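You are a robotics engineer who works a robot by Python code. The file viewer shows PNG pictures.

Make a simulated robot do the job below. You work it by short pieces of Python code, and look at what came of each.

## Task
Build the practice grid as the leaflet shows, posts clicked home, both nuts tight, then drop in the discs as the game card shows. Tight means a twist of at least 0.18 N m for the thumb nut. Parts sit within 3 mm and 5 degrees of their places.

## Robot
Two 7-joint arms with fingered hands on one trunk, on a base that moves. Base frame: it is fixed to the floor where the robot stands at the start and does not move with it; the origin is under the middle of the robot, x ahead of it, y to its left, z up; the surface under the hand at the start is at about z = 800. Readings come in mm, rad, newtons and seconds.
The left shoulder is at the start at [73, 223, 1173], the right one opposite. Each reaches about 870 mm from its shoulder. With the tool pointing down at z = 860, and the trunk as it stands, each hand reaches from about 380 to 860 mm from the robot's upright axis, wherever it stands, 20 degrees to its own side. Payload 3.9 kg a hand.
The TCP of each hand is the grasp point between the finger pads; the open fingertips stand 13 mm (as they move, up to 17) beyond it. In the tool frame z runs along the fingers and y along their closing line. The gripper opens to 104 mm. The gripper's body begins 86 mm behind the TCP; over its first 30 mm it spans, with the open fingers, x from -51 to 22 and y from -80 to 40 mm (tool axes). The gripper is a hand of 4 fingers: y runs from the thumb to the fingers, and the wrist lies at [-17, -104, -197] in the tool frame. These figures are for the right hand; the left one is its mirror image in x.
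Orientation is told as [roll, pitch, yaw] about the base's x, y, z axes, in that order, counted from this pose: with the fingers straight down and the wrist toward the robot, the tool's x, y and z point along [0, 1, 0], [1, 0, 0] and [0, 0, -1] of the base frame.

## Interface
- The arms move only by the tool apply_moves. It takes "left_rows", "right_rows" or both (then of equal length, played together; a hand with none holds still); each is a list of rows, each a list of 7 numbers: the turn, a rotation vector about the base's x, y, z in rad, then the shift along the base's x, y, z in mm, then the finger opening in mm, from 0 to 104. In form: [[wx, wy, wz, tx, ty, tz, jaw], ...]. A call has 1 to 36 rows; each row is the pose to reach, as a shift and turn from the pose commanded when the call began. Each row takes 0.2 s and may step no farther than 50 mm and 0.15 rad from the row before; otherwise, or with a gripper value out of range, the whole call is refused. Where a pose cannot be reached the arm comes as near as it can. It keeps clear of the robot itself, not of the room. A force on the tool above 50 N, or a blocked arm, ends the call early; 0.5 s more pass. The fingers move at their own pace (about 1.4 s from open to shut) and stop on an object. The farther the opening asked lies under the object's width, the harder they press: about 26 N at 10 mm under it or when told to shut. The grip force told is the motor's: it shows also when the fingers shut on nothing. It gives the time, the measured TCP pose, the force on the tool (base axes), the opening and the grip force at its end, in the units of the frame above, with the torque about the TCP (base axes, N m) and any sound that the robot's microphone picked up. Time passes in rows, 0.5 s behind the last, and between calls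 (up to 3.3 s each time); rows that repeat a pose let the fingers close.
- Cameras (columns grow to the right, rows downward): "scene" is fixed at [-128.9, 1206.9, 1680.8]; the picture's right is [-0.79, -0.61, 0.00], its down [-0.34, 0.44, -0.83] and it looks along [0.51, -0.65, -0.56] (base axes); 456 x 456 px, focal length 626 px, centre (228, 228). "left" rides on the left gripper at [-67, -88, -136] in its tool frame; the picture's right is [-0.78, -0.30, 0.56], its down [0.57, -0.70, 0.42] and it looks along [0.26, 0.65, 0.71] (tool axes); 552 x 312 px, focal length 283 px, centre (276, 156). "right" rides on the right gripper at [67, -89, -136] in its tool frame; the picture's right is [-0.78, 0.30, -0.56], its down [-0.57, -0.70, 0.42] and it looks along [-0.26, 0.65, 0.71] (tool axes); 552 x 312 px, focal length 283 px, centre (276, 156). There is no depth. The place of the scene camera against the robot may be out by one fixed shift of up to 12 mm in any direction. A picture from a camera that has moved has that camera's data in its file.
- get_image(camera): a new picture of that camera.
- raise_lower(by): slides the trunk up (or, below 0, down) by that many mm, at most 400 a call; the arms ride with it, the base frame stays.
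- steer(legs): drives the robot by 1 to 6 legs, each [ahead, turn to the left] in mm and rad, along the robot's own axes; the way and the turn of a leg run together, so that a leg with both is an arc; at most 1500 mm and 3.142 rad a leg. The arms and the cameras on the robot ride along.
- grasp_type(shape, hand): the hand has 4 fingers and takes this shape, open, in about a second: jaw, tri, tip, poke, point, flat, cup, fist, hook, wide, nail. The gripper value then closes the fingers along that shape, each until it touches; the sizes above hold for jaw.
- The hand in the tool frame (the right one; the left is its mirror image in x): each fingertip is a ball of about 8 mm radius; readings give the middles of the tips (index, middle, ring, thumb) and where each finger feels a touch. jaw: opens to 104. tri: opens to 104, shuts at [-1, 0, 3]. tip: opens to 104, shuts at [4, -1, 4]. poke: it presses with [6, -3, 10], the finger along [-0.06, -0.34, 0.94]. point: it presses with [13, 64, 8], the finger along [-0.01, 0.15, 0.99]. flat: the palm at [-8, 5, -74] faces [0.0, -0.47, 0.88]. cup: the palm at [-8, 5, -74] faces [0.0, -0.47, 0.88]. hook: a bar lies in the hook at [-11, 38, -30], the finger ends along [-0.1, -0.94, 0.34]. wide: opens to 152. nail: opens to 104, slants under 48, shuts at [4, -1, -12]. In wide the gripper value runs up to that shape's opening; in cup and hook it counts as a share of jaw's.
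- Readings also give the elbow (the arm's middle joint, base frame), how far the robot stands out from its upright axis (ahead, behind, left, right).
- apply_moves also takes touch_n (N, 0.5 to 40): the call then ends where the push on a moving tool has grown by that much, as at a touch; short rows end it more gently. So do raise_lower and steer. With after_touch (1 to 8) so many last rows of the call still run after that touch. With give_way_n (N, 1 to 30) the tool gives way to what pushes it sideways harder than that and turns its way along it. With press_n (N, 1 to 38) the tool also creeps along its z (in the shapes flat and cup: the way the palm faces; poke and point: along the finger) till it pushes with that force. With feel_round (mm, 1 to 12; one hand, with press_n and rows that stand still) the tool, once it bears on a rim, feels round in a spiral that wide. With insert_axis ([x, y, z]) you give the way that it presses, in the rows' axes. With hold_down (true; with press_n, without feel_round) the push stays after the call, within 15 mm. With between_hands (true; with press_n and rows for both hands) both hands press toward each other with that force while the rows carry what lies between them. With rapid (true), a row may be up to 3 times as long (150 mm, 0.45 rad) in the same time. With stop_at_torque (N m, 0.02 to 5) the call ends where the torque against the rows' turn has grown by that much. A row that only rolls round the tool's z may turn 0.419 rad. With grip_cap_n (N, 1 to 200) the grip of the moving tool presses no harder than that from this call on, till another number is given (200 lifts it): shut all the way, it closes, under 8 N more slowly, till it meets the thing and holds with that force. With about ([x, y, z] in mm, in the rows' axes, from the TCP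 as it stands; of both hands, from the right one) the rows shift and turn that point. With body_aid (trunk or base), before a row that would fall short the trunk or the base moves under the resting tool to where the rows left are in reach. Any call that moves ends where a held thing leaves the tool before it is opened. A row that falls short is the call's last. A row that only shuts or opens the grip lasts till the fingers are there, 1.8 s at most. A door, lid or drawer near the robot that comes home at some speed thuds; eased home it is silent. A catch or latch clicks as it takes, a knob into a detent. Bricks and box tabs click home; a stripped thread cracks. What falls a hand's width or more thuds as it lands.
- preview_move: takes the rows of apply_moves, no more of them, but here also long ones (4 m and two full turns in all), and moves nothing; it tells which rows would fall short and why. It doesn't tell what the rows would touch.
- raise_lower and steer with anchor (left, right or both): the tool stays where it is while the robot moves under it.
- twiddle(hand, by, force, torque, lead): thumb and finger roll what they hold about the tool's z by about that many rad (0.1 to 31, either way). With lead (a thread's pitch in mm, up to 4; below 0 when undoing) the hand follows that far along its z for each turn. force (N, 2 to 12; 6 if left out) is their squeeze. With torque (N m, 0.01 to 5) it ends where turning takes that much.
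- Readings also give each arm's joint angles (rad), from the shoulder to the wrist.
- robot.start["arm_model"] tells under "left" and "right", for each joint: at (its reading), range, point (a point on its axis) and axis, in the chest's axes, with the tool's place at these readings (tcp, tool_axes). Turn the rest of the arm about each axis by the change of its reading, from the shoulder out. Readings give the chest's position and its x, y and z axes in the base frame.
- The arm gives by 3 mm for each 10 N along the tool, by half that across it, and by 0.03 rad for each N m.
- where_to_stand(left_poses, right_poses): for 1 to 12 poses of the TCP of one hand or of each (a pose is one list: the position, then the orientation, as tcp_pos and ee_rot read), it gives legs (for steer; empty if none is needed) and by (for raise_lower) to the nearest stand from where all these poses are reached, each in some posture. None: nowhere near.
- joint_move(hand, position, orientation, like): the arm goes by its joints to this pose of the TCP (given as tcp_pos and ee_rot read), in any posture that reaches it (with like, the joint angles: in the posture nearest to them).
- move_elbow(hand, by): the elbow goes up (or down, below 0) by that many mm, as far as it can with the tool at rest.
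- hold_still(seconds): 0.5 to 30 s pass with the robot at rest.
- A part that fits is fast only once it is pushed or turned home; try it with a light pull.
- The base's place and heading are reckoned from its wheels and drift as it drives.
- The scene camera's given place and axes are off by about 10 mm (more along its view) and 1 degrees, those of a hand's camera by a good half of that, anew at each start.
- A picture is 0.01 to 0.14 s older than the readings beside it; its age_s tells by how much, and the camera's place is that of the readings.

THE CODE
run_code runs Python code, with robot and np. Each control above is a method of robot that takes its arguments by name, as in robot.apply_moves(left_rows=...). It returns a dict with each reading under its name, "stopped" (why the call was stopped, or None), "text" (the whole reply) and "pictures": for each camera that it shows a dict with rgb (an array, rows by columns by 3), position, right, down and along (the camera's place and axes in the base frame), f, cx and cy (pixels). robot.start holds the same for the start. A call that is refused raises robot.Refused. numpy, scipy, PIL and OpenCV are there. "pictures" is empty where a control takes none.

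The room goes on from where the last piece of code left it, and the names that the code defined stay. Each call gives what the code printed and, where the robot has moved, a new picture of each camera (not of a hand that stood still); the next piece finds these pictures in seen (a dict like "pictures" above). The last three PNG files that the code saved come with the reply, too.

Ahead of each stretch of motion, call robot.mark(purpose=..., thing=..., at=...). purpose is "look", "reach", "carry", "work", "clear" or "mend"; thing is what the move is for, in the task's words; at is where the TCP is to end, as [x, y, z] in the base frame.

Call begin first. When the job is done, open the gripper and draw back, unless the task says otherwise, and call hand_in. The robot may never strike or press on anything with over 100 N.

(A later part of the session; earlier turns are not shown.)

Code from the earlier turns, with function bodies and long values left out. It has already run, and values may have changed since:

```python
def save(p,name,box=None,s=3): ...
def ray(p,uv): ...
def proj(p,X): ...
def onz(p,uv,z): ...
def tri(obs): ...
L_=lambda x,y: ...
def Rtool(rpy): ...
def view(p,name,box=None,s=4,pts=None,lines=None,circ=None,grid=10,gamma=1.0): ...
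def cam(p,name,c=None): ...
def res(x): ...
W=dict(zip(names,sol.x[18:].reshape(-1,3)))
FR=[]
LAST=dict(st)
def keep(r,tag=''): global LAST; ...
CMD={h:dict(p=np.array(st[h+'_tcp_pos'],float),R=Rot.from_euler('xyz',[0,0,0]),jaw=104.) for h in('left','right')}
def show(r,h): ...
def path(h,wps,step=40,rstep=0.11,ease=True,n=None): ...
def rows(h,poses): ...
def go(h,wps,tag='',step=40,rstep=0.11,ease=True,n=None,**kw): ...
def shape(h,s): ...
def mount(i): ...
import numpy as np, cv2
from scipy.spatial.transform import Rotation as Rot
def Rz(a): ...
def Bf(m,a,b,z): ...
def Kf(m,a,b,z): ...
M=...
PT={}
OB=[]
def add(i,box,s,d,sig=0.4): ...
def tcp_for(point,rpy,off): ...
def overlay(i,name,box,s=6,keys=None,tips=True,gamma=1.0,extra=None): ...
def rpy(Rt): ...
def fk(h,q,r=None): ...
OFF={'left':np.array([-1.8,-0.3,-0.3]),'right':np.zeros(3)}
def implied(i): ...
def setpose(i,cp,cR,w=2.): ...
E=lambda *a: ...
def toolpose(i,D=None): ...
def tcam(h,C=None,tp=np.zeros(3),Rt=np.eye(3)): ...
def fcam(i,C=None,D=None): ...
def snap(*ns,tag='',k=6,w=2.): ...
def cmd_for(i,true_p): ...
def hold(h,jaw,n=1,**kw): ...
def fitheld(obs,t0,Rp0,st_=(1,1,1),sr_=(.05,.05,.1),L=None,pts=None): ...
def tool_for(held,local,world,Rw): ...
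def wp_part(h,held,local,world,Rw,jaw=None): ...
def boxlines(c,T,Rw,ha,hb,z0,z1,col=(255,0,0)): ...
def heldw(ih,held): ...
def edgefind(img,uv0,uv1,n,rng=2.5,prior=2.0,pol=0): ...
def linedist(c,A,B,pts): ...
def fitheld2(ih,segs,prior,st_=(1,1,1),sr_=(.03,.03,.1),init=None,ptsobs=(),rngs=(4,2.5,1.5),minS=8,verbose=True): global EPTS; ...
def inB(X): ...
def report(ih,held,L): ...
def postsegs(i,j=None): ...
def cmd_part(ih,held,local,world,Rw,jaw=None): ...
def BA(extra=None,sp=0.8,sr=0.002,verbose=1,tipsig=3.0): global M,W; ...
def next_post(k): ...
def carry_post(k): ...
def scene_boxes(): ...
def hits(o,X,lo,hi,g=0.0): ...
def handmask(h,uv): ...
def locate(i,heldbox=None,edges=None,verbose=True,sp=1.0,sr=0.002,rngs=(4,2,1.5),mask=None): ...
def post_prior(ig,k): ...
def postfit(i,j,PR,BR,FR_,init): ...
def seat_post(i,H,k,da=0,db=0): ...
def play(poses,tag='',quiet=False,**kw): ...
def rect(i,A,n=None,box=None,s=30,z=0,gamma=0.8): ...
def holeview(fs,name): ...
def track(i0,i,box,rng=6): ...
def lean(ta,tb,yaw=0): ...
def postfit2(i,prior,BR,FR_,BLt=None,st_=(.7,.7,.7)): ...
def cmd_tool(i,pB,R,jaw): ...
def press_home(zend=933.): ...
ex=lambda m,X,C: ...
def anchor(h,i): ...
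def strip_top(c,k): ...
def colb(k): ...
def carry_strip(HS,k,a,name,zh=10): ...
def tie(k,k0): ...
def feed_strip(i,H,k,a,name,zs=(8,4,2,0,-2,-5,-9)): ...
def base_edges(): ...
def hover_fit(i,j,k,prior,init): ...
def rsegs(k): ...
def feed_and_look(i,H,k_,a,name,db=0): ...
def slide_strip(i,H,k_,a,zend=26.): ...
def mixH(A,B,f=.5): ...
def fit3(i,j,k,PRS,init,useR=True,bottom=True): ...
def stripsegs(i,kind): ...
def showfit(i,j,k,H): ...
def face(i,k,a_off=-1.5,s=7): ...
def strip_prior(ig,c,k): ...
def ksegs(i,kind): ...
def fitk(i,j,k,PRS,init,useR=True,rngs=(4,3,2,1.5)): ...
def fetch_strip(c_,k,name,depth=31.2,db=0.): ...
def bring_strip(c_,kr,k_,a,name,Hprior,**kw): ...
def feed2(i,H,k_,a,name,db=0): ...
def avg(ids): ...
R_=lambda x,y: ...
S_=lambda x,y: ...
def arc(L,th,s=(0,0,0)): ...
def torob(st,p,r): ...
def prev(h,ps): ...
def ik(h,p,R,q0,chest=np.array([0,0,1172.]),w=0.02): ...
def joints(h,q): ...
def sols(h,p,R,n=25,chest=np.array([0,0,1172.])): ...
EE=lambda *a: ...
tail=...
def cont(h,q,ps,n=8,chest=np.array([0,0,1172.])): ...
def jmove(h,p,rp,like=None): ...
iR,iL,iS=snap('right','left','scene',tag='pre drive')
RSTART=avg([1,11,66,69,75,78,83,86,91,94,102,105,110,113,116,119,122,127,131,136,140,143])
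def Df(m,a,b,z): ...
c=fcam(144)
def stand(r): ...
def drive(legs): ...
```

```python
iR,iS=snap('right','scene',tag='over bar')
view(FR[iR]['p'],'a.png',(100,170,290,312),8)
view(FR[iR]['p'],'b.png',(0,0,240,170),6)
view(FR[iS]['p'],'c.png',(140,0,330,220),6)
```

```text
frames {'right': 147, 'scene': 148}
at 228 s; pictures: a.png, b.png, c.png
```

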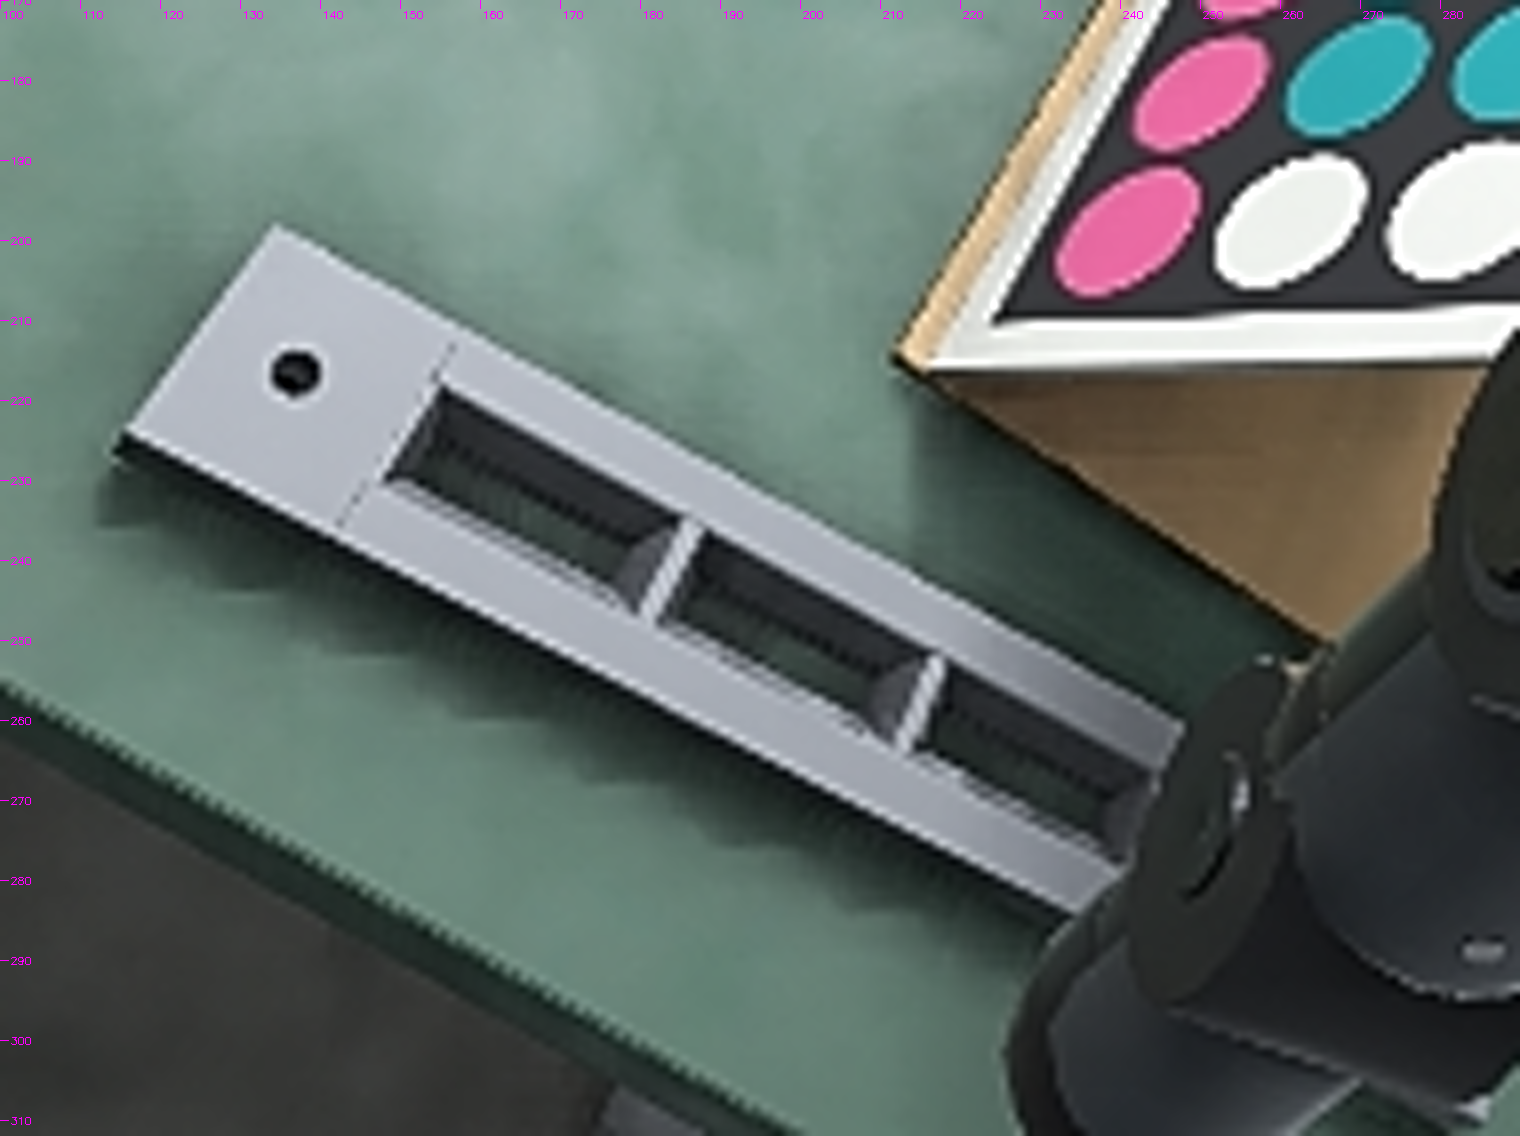

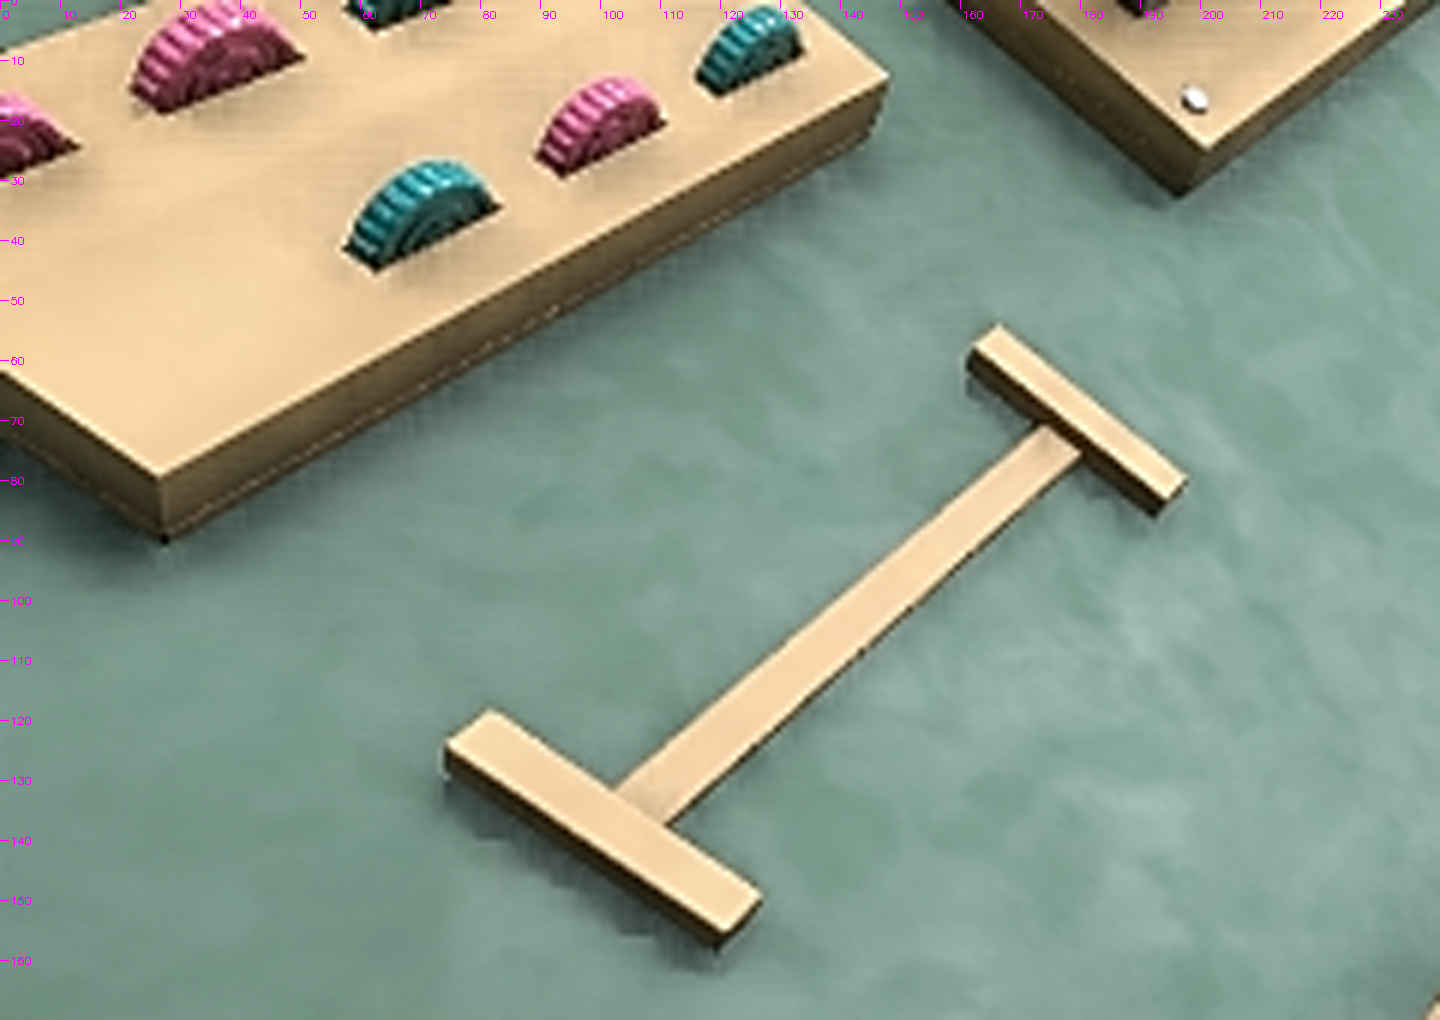

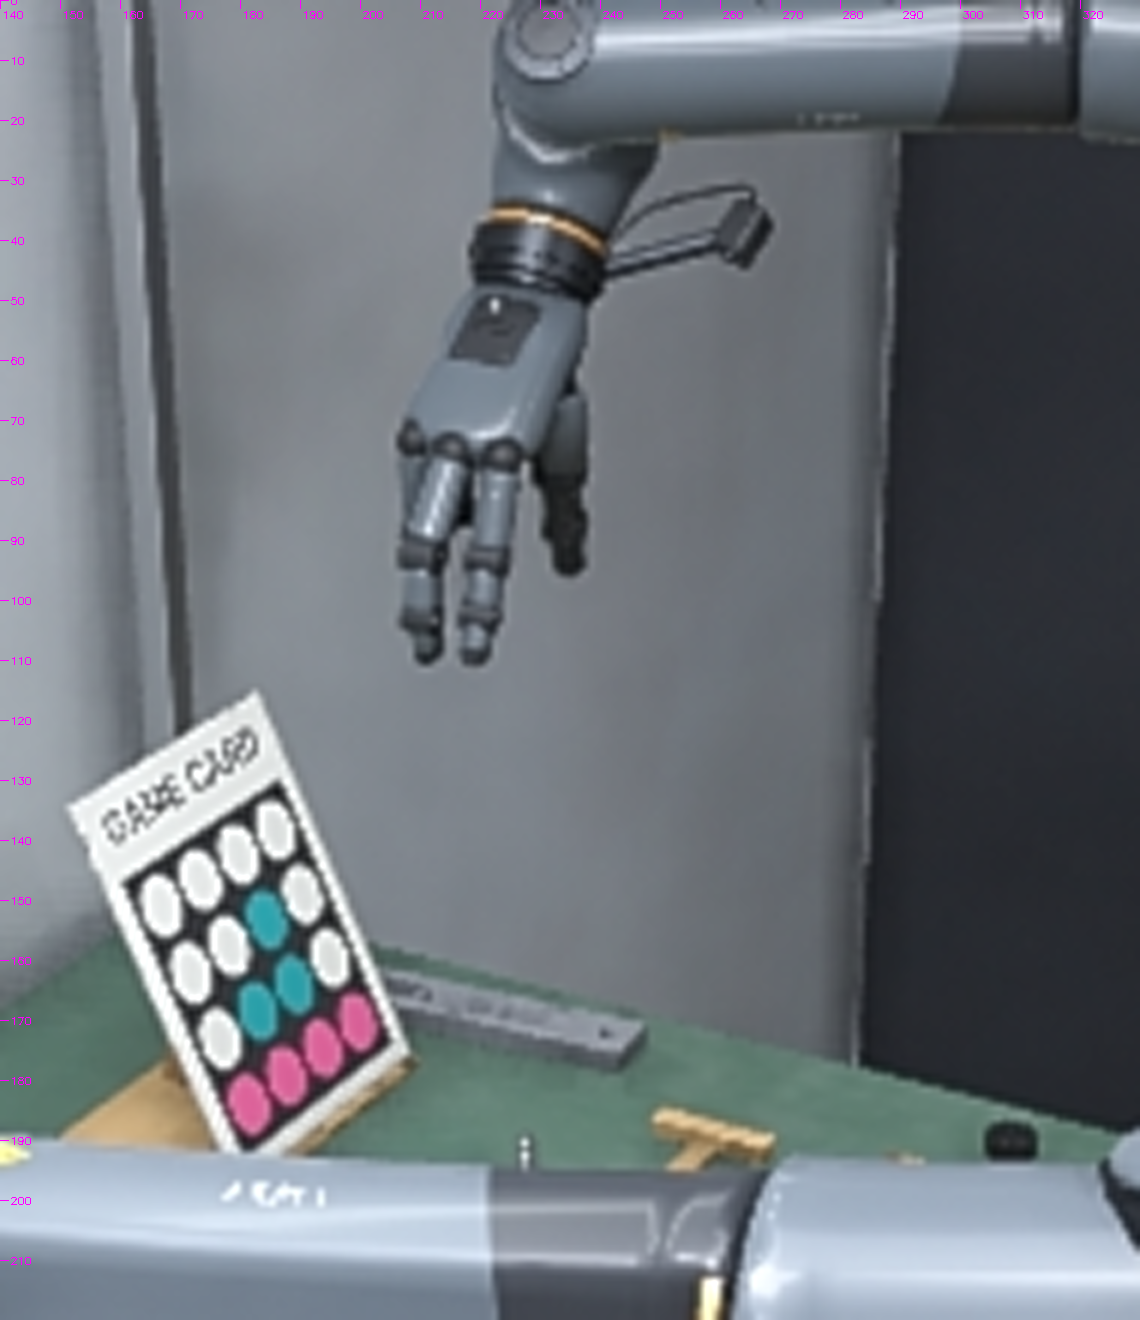

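```python
c=fcam(147);A_=lambda x,y:(100+x/8,170+y/8);B_=lambda x,y:(x/6,y/6)
L={'dBR':B_(160,477),'dbBR':B_(164,543),'dBL':B_(889,76),'baseBR':B_(1206,149),'basebBR':B_(1180,199),'screwBR':B_(1195,99),'iLFL':B_(999,324),'iLBR':B_(1166,504),'iRFR':B_(444,745),'iRBR':B_(726,936),'barnear':A_(296,373),'leafBR':(270.3,79.5)}
def Pw(k): return PT[k](M) if k in PT else W[k]
for k,uv in L.items(): print(k,Pw(k),onz(c,uv,Pw(k)[2])-Pw(k))
for z in (811.5,):
    G={k:onz(c,A_(*v),z) for k,v in dict(NL=(276,223),NR=(124,429),hole=(296,373),eL=(1183,721),eR=(1083,912),s1a=(443,386),s1b=(384,478),d1a=(694,524),d1b=(648,619),d2a=(938,658),d2b=(903,746),hl=(270,372),hr=(322,372)).items()}
    for k in G: print(k,G[k])
    print('width',np.linalg.norm(G['NL']-G['NR']),'yaw',np.arctan2(*(G['eL']-G['NL'])[1::-1]),np.arctan2(*(G['eR']-G['NR'])[1::-1]))
    print('div',np.linalg.norm(G['d1a']+G['d1b']-G['d2a']-G['d2b'])/2,np.linalg.norm(G['hole']-(G['d2a']+G['d2b'])/2))
print('NRb',onz(c,A_(112,461),801.4),onz(c,A_(112,461),799))
print('card',onz(c,A_(890,362),801.4),onz(c,A_(1330,652),801.4),onz(c,A_(925,366),806))
```

```text
dBR [654.3  -84.37 822.03] [-3.7  -0.14  0.  ]
dbBR [654.3  -84.37 801.36] [-4.28 -0.13  0.  ]
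dBL [626.37 123.18 822.03] [-4.98 -0.2   0.  ]
baseBR [677.35 196.06 822.24] [-5.1  -0.17  0.  ]
basebBR [677.35 196.06 801.36] [-5.66  0.49  0.  ]
screwBR [663.62 206.2  823.74] [-5.51  0.84  0.  ]
iLFL [691.81  97.39 809.22] [-6.42  1.32  0.  ]
iLBR [750.98  94.83 811.52] [-2.97 -3.07  0.  ]
iRFR [716.66 -81.94 811.52] [-4.87 -1.11  0.  ]
iRBR [776.03 -74.67 809.25] [-5.68  0.69  0.  ]
barnear [ 840.84 -116.47  811.65] [-6.19  0.83  0.  ]
leafBR [825.97 249.38 805.1 ] [-4.41  4.28  0.  ]
NL [ 817.51 -101.76  811.5 ]
NR [ 824.31 -134.99  811.5 ]
hole [ 834.64 -115.59  811.5 ]
eL [973.66 -68.46 811.5 ]
eR [ 975.34 -102.    811.5 ]
s1a [ 850.43 -104.    811.5 ]
s1b [ 853.46 -118.75  811.5 ]
d1a [891.23 -95.66 811.5 ]
d1b [ 894.85 -110.34  811.5 ]
d2a [933.81 -86.93 811.5 ]
d2b [ 937.11 -100.56  811.5 ]
hl [ 832.08 -117.69  811.5 ]
hr [ 837.03 -113.25  811.5 ]
width 33.92355335652195 yaw 0.2101086047072984 0.2150950189395301
div 43.4181673670068 103.1599204933813
NRb [ 825.58 -136.22  801.4 ] [ 825.41 -135.59  799.  ]
card [900.56 -50.27 801.4 ] [994.56 -36.09 801.4 ] [904.91 -49.01 806.  ]
at 228 s; pictures: none, as the robot has not moved
```

```python
c=fcam(146);tp=np.array([559.3,505.3,1011.5]);Rt=Rtool((0,0,-0.15))
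def grid_lines(c,tp,Rt,x):
    ls=[]
    for y in range(-60,81,10): ls.append((proj(c,tp+Rt@[x,y,-120]),proj(c,tp+Rt@[x,y,12]),(255,0,0) if y==50 else (255,255,0) if y==0 else (0,160,255)))
    for z in range(-120,13,20): ls.append((proj(c,tp+Rt@[x,-60,z]),proj(c,tp+Rt@[x,80,z]),(255,255,0) if z==0 else (0,160,255)))
    return ls
view(FR[146]['p'],'a.png',(115,160,215,270),10,lines=grid_lines(c,tp,Rt,11),gamma=0.7)
c=fcam(148);tp=np.array([540.,777.8,1012.]);Rt=Rtool((0,0,0.335))
view(FR[148]['p'],'b.png',(0,240,110,350),10,lines=grid_lines(c,tp,Rt,11),gamma=0.7)
```

```text
at 228 s; pictures: a.png, b.png
```

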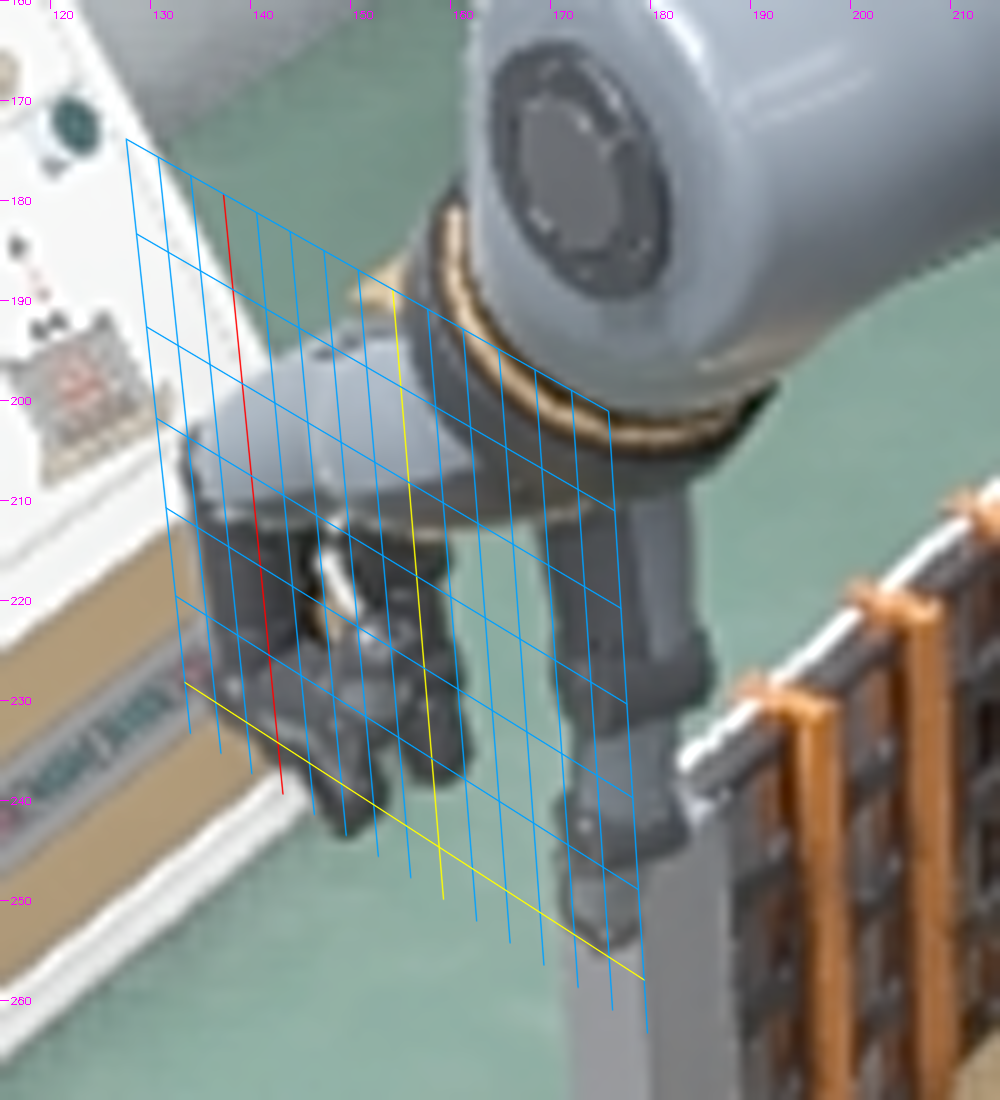

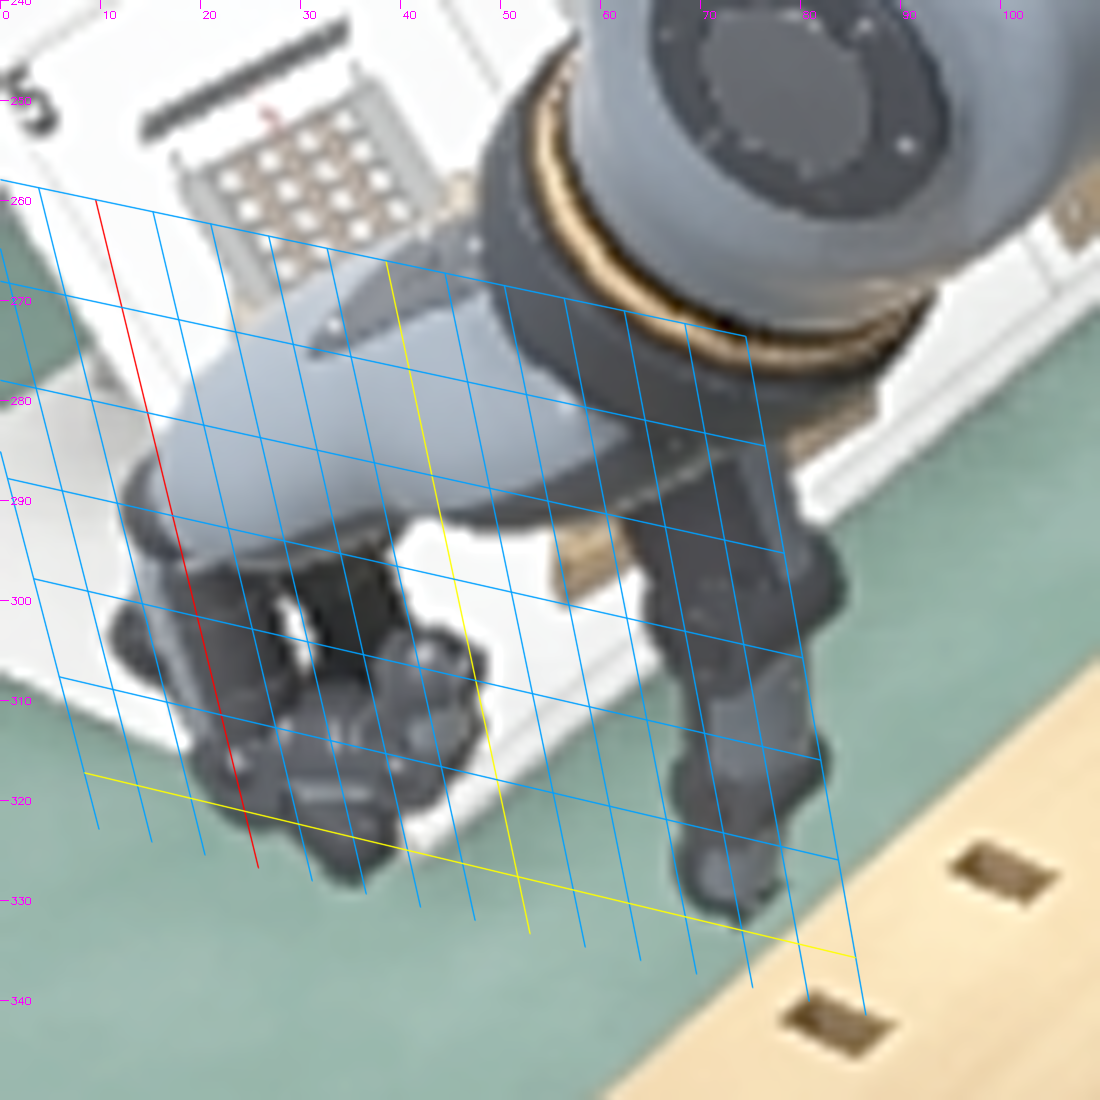

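```python
ub=np.array([np.cos(.212),np.sin(.212),0]);vb=np.array([-ub[1],ub[0],0])
hole=np.array([834.6,-115.6,811.5]);gp=hole+ub*(103-46)
RPb=(0,-0.02,0.212+np.pi/2)
t=tcp_for(gp+[0,0,-2],RPb,(-1,-0.5,3.5));print(t)
robot.mark(purpose='reach',thing='top bar',at=[float(x) for x in t])
r=go('right',[(t+[0,0,90]-vb*6,RPb,54),(t+[0,0,28],RPb,48)],step=35)
iR,iS=snap('right','scene',tag='above bar')
overlay(iR,'a.png',(100,60,400,312),5)
view(FR[iS]['p'],'b.png',(170,100,280,200),10)
```

```text
[ 889.26 -103.4   813.01]
{'t': 230.3, 'stopped': None, 'right_tcp_pos': [889.6, -103.0, 839.5], 'right_ee_rot': [-0.001, -0.025, 1.788], 'right_force': [-0.2, 0.1, 0.5], 'right_torque': [-0.01, 0.0, -0.01], 'right_opening': 47.3, 'right_gripper_force': 0.1, 'right_fingertips': [[9.6, 31.0, 3.6], [-10.8, 31.0, 4.1], [-30.3, -6.6, -54.6], [0.5, -32.4, 2.8]], 'right_elbow': [624.9, -325.9, 1163.3]}
right joints allow a turn about the tool's z of: [0.698, -2.094]
cmd [ 889.26 -103.4   841.01]
frames {'right': 149, 'scene': 150}
at 230 s; pictures: scene, right, a.png, b.png
```

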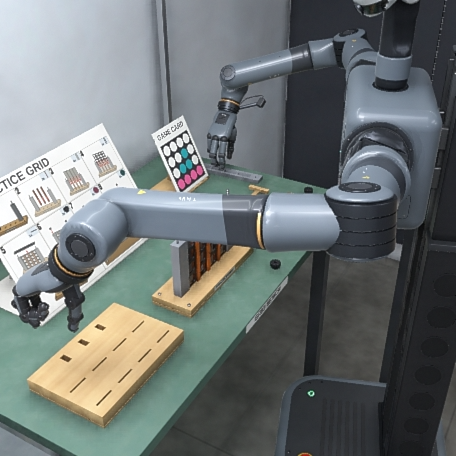

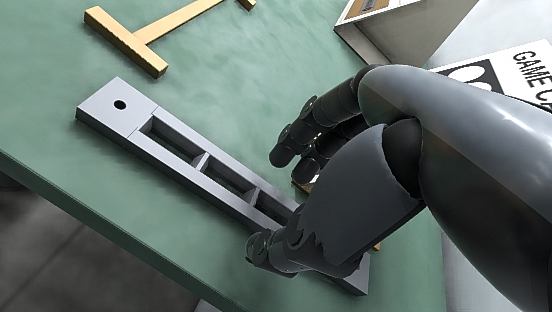

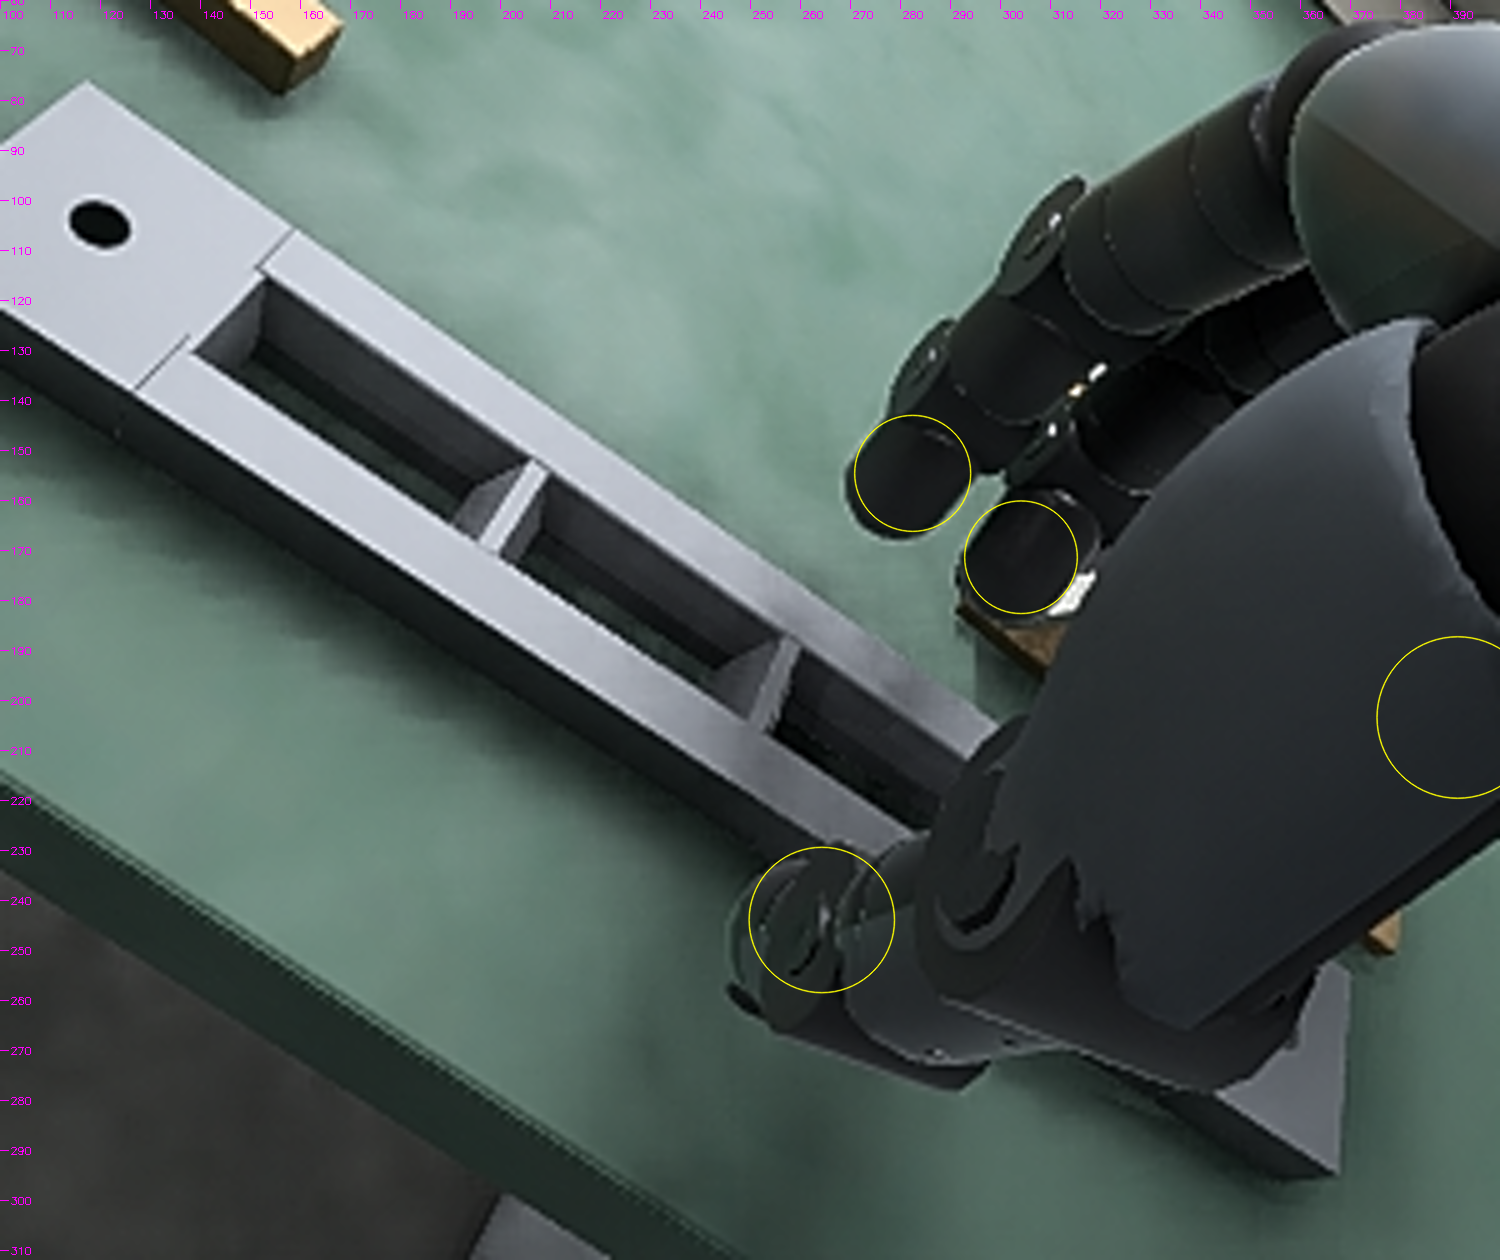

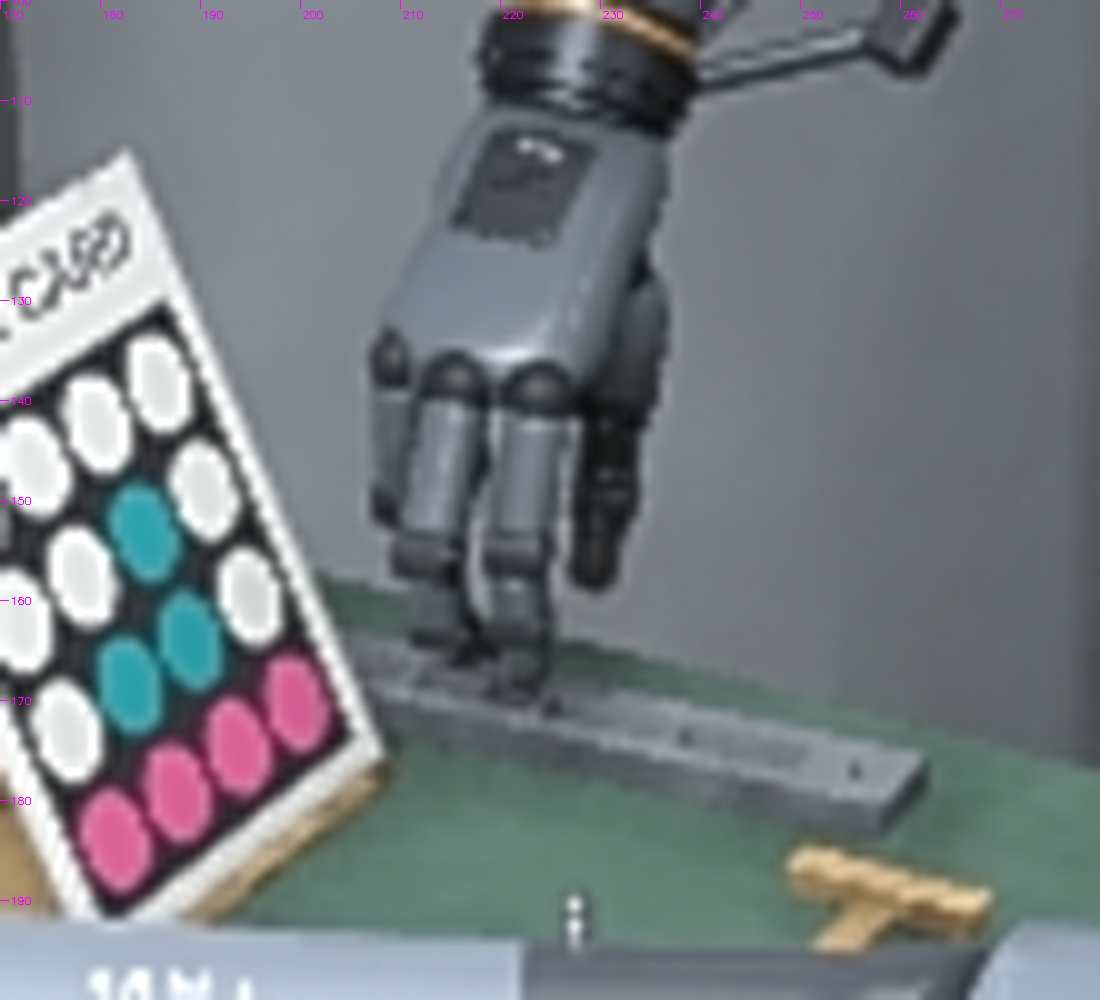

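```python
c=fcam(149);A_=lambda x,y:(100+x/5,60+y/5)
G={k:onz(c,A_(*v),811.5) for k,v in dict(NL=(86,80),hole=(100,223),eL=(997,724),eR=(822,845),eR0=(0,309),d1a=(540,466),d1b=(490,545),d2a=(792,643),d2b=(759,727),FL=(1350,972),FR=(1338,1171),iRBR=(290,56)).items()}
for k in G: print(k,G[k])
print('yaw',np.arctan2(*(G['eL']-G['NL'])[1::-1]),np.arctan2(*(G['eR']-G['eR0'])[1::-1]),np.arctan2(*(G['FL']-G['NL'])[1::-1]))
view(FR[148]['p'],'a.png',(170,100,280,200),10)
i2,i3=snap('right','scene',tag='above bar 2')
view(FR[i3]['p'],'b.png',(170,100,280,200),10)
view(FR[i2]['p'],'c.png',None,3,grid=20)
print(np.abs(FR[i2]['p']['rgb'].astype(float)-FR[149]['p']['rgb']).mean())
```

```text
NL [ 763.67 -104.19  811.5 ]
hole [ 780.56 -117.7   811.5 ]
eL [913.71 -72.49 811.5 ]
eR [ 900.11 -110.42  811.5 ]
eR0 [ 784.03 -134.57  811.5 ]
d1a [837.36 -97.99 811.5 ]
d1b [ 840.56 -112.46  811.5 ]
d2a [880.04 -89.36 811.5 ]
d2b [ 883.42 -103.76  811.5 ]
FL [992.08 -55.65 811.5 ]
FR [999.19 -88.25 811.5 ]
iRBR [771.92 -77.4  811.5 ]
yaw 0.20822842090328522 0.2051337536293816 0.2093963679662435
frames {'right': 151, 'scene': 152}
1.610586600396383
at 230 s; pictures: a.png, b.png, c.png
```

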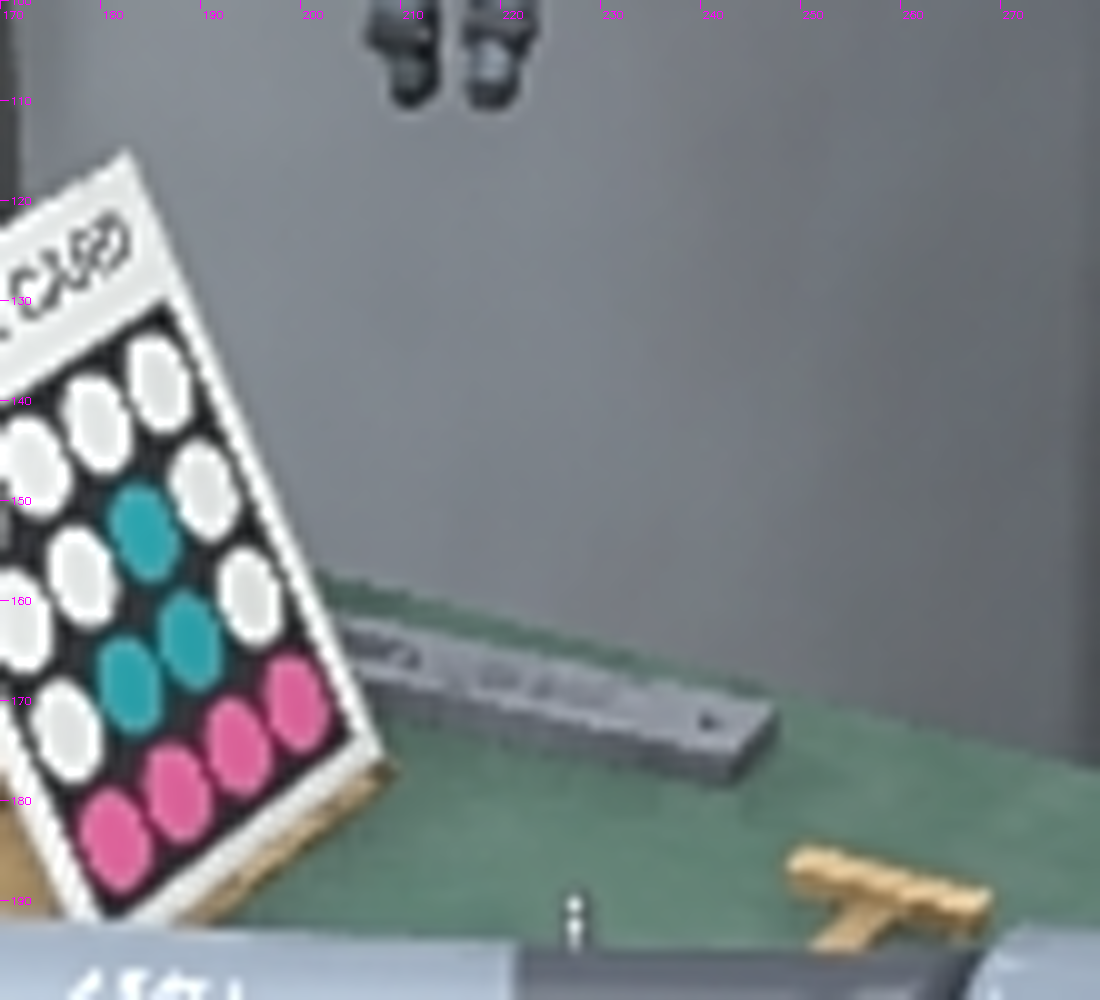

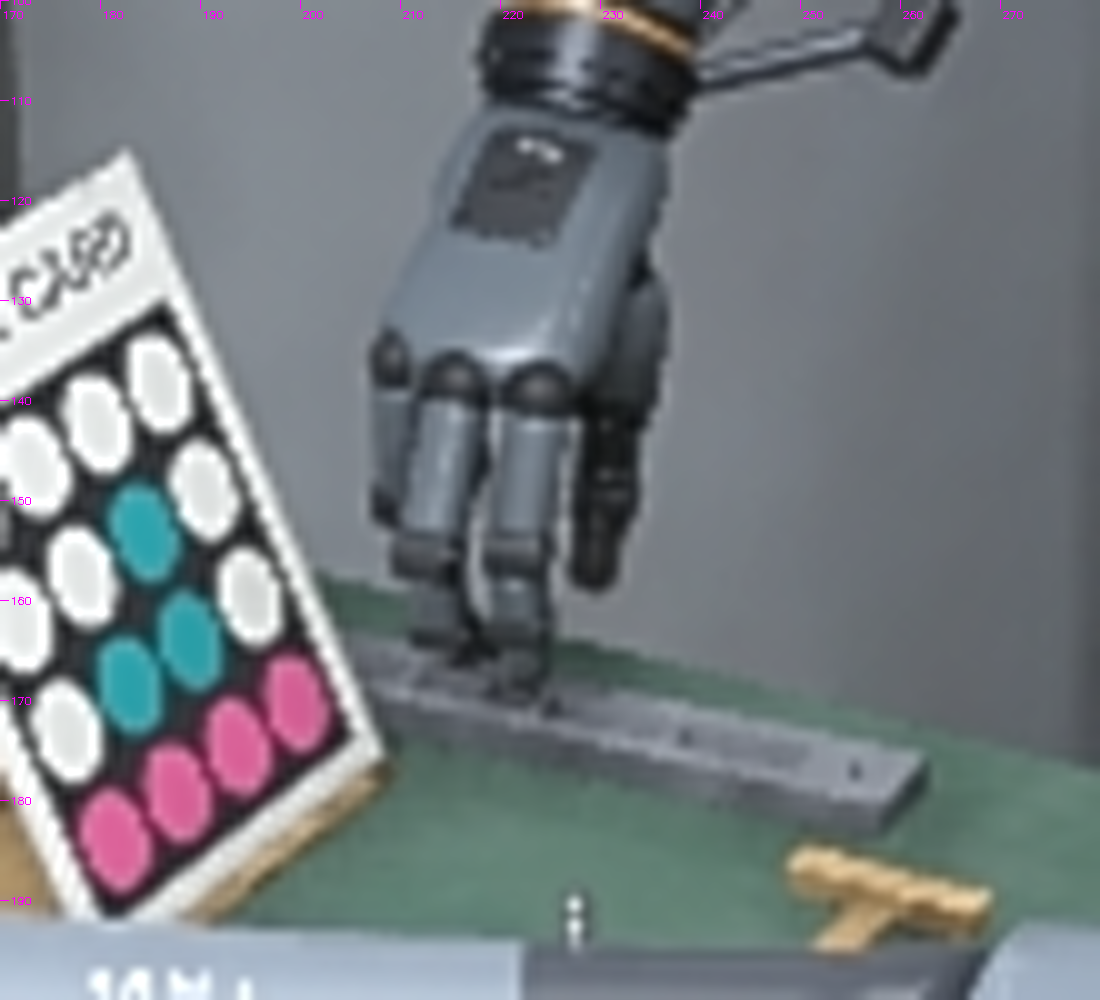

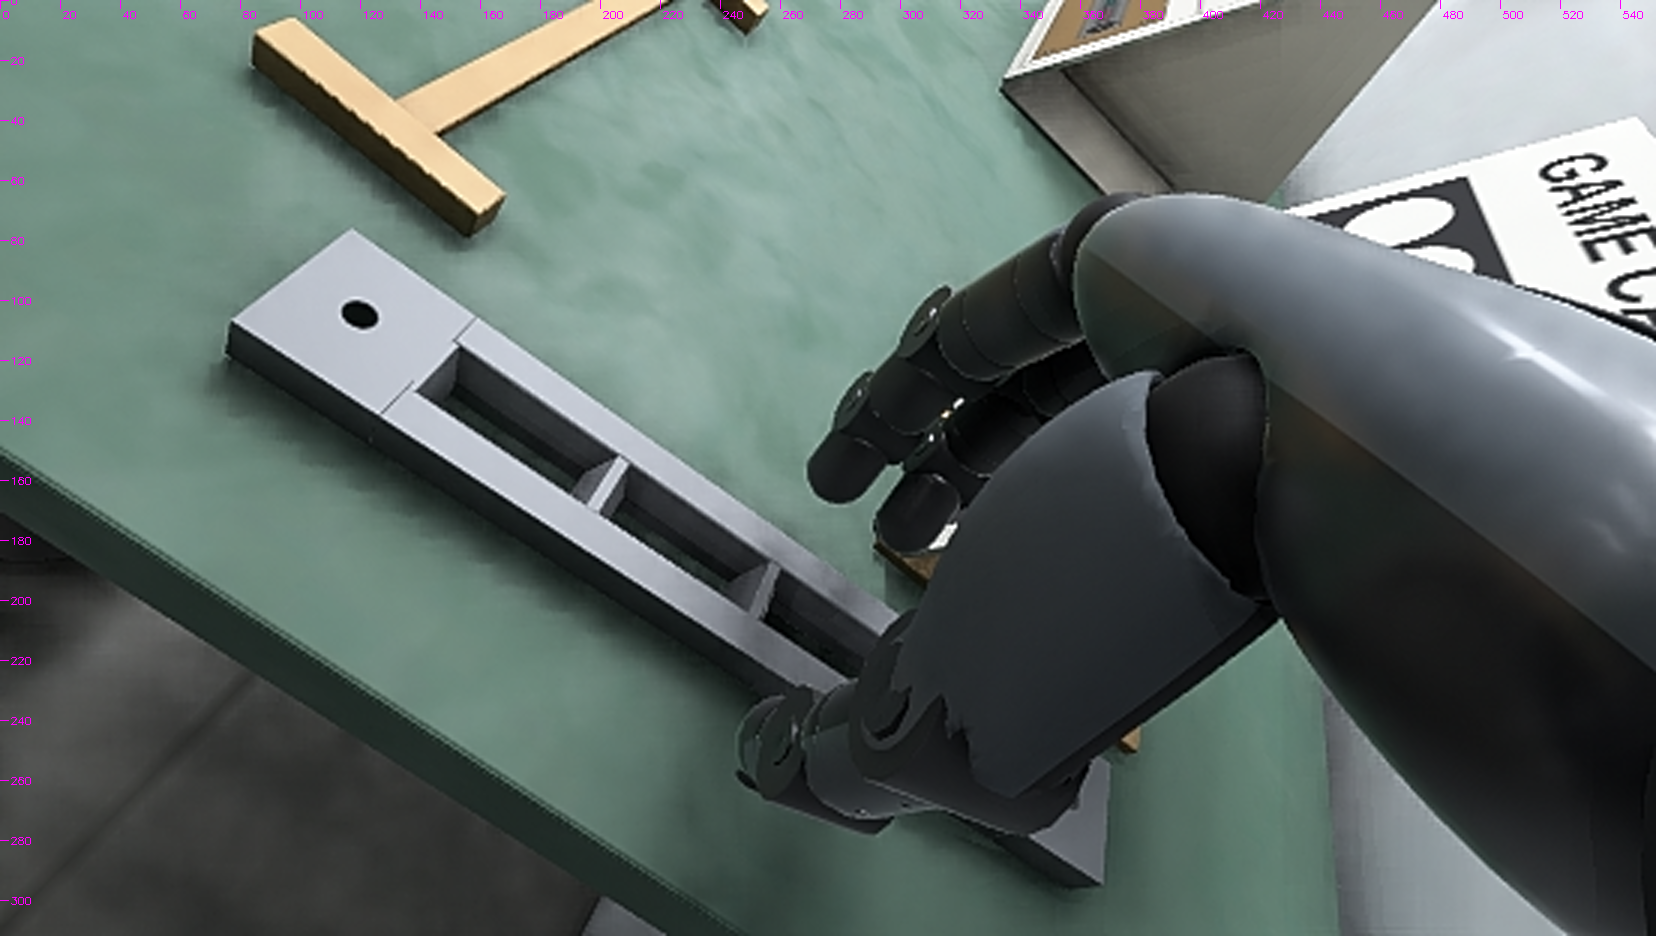

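```python
ub=np.array([np.cos(.208),np.sin(.208),0]);vb=np.array([-ub[1],ub[0],0])
gp=np.array([881.4,-96.5,809.5])-ub*4
RPb=(0,-0.015,0.208+np.pi/2)
t=tcp_for(gp,RPb,(-0.5,-0.7,3.5));print(t)
robot.mark(purpose='reach',thing='top bar',at=[float(x) for x in t])
r=go('right',[(t+[0,0,18],RPb,48),(t+[0,0,7],RPb,48),(t+[0,0,-4],RPb,48)],step=7,touch_n=2.5)
iR=snap('right',tag='at bar',w=0.5)
overlay(iR,'a.png',(60,40,400,312),4)
```

```text
[876.86 -96.8  813.01]
{'t': 232.8, 'stopped': "stopped in row 8 (right hand): the force on the tool changed by as much as was asked; the commanded pose now lies on the row's line, as far along as the tool got", 'right_tcp_pos': [880.0, -94.8, 813.2], 'right_ee_rot': [-0.005, -0.018, 1.779], 'right_force': [-0.1, 1.3, 0.8], 'right_torque': [0.01, 0.02, -0.01], 'right_opening': 48.0, 'right_gripper_force': 0.0, 'right_fingertips': [[10.6, 32.0, 3.7], [-11.3, 32.4, 4.1], [-30.7, -6.9, -54.0], [0.5, -32.4, 2.8]], 'right_elbow': [621.5, -324.3, 1153.1]}
right joints allow a turn about the tool's z of: [0.698, -2.269] | stopped in row 8 (right hand): the force on the tool changed by as much as was asked; the commanded pose now lies on the row's line, as far along as the tool got
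cmd [876.86 -96.8  813.2 ]
frames {'right': 153}
at 233 s; pictures: scene, right, a.png
```

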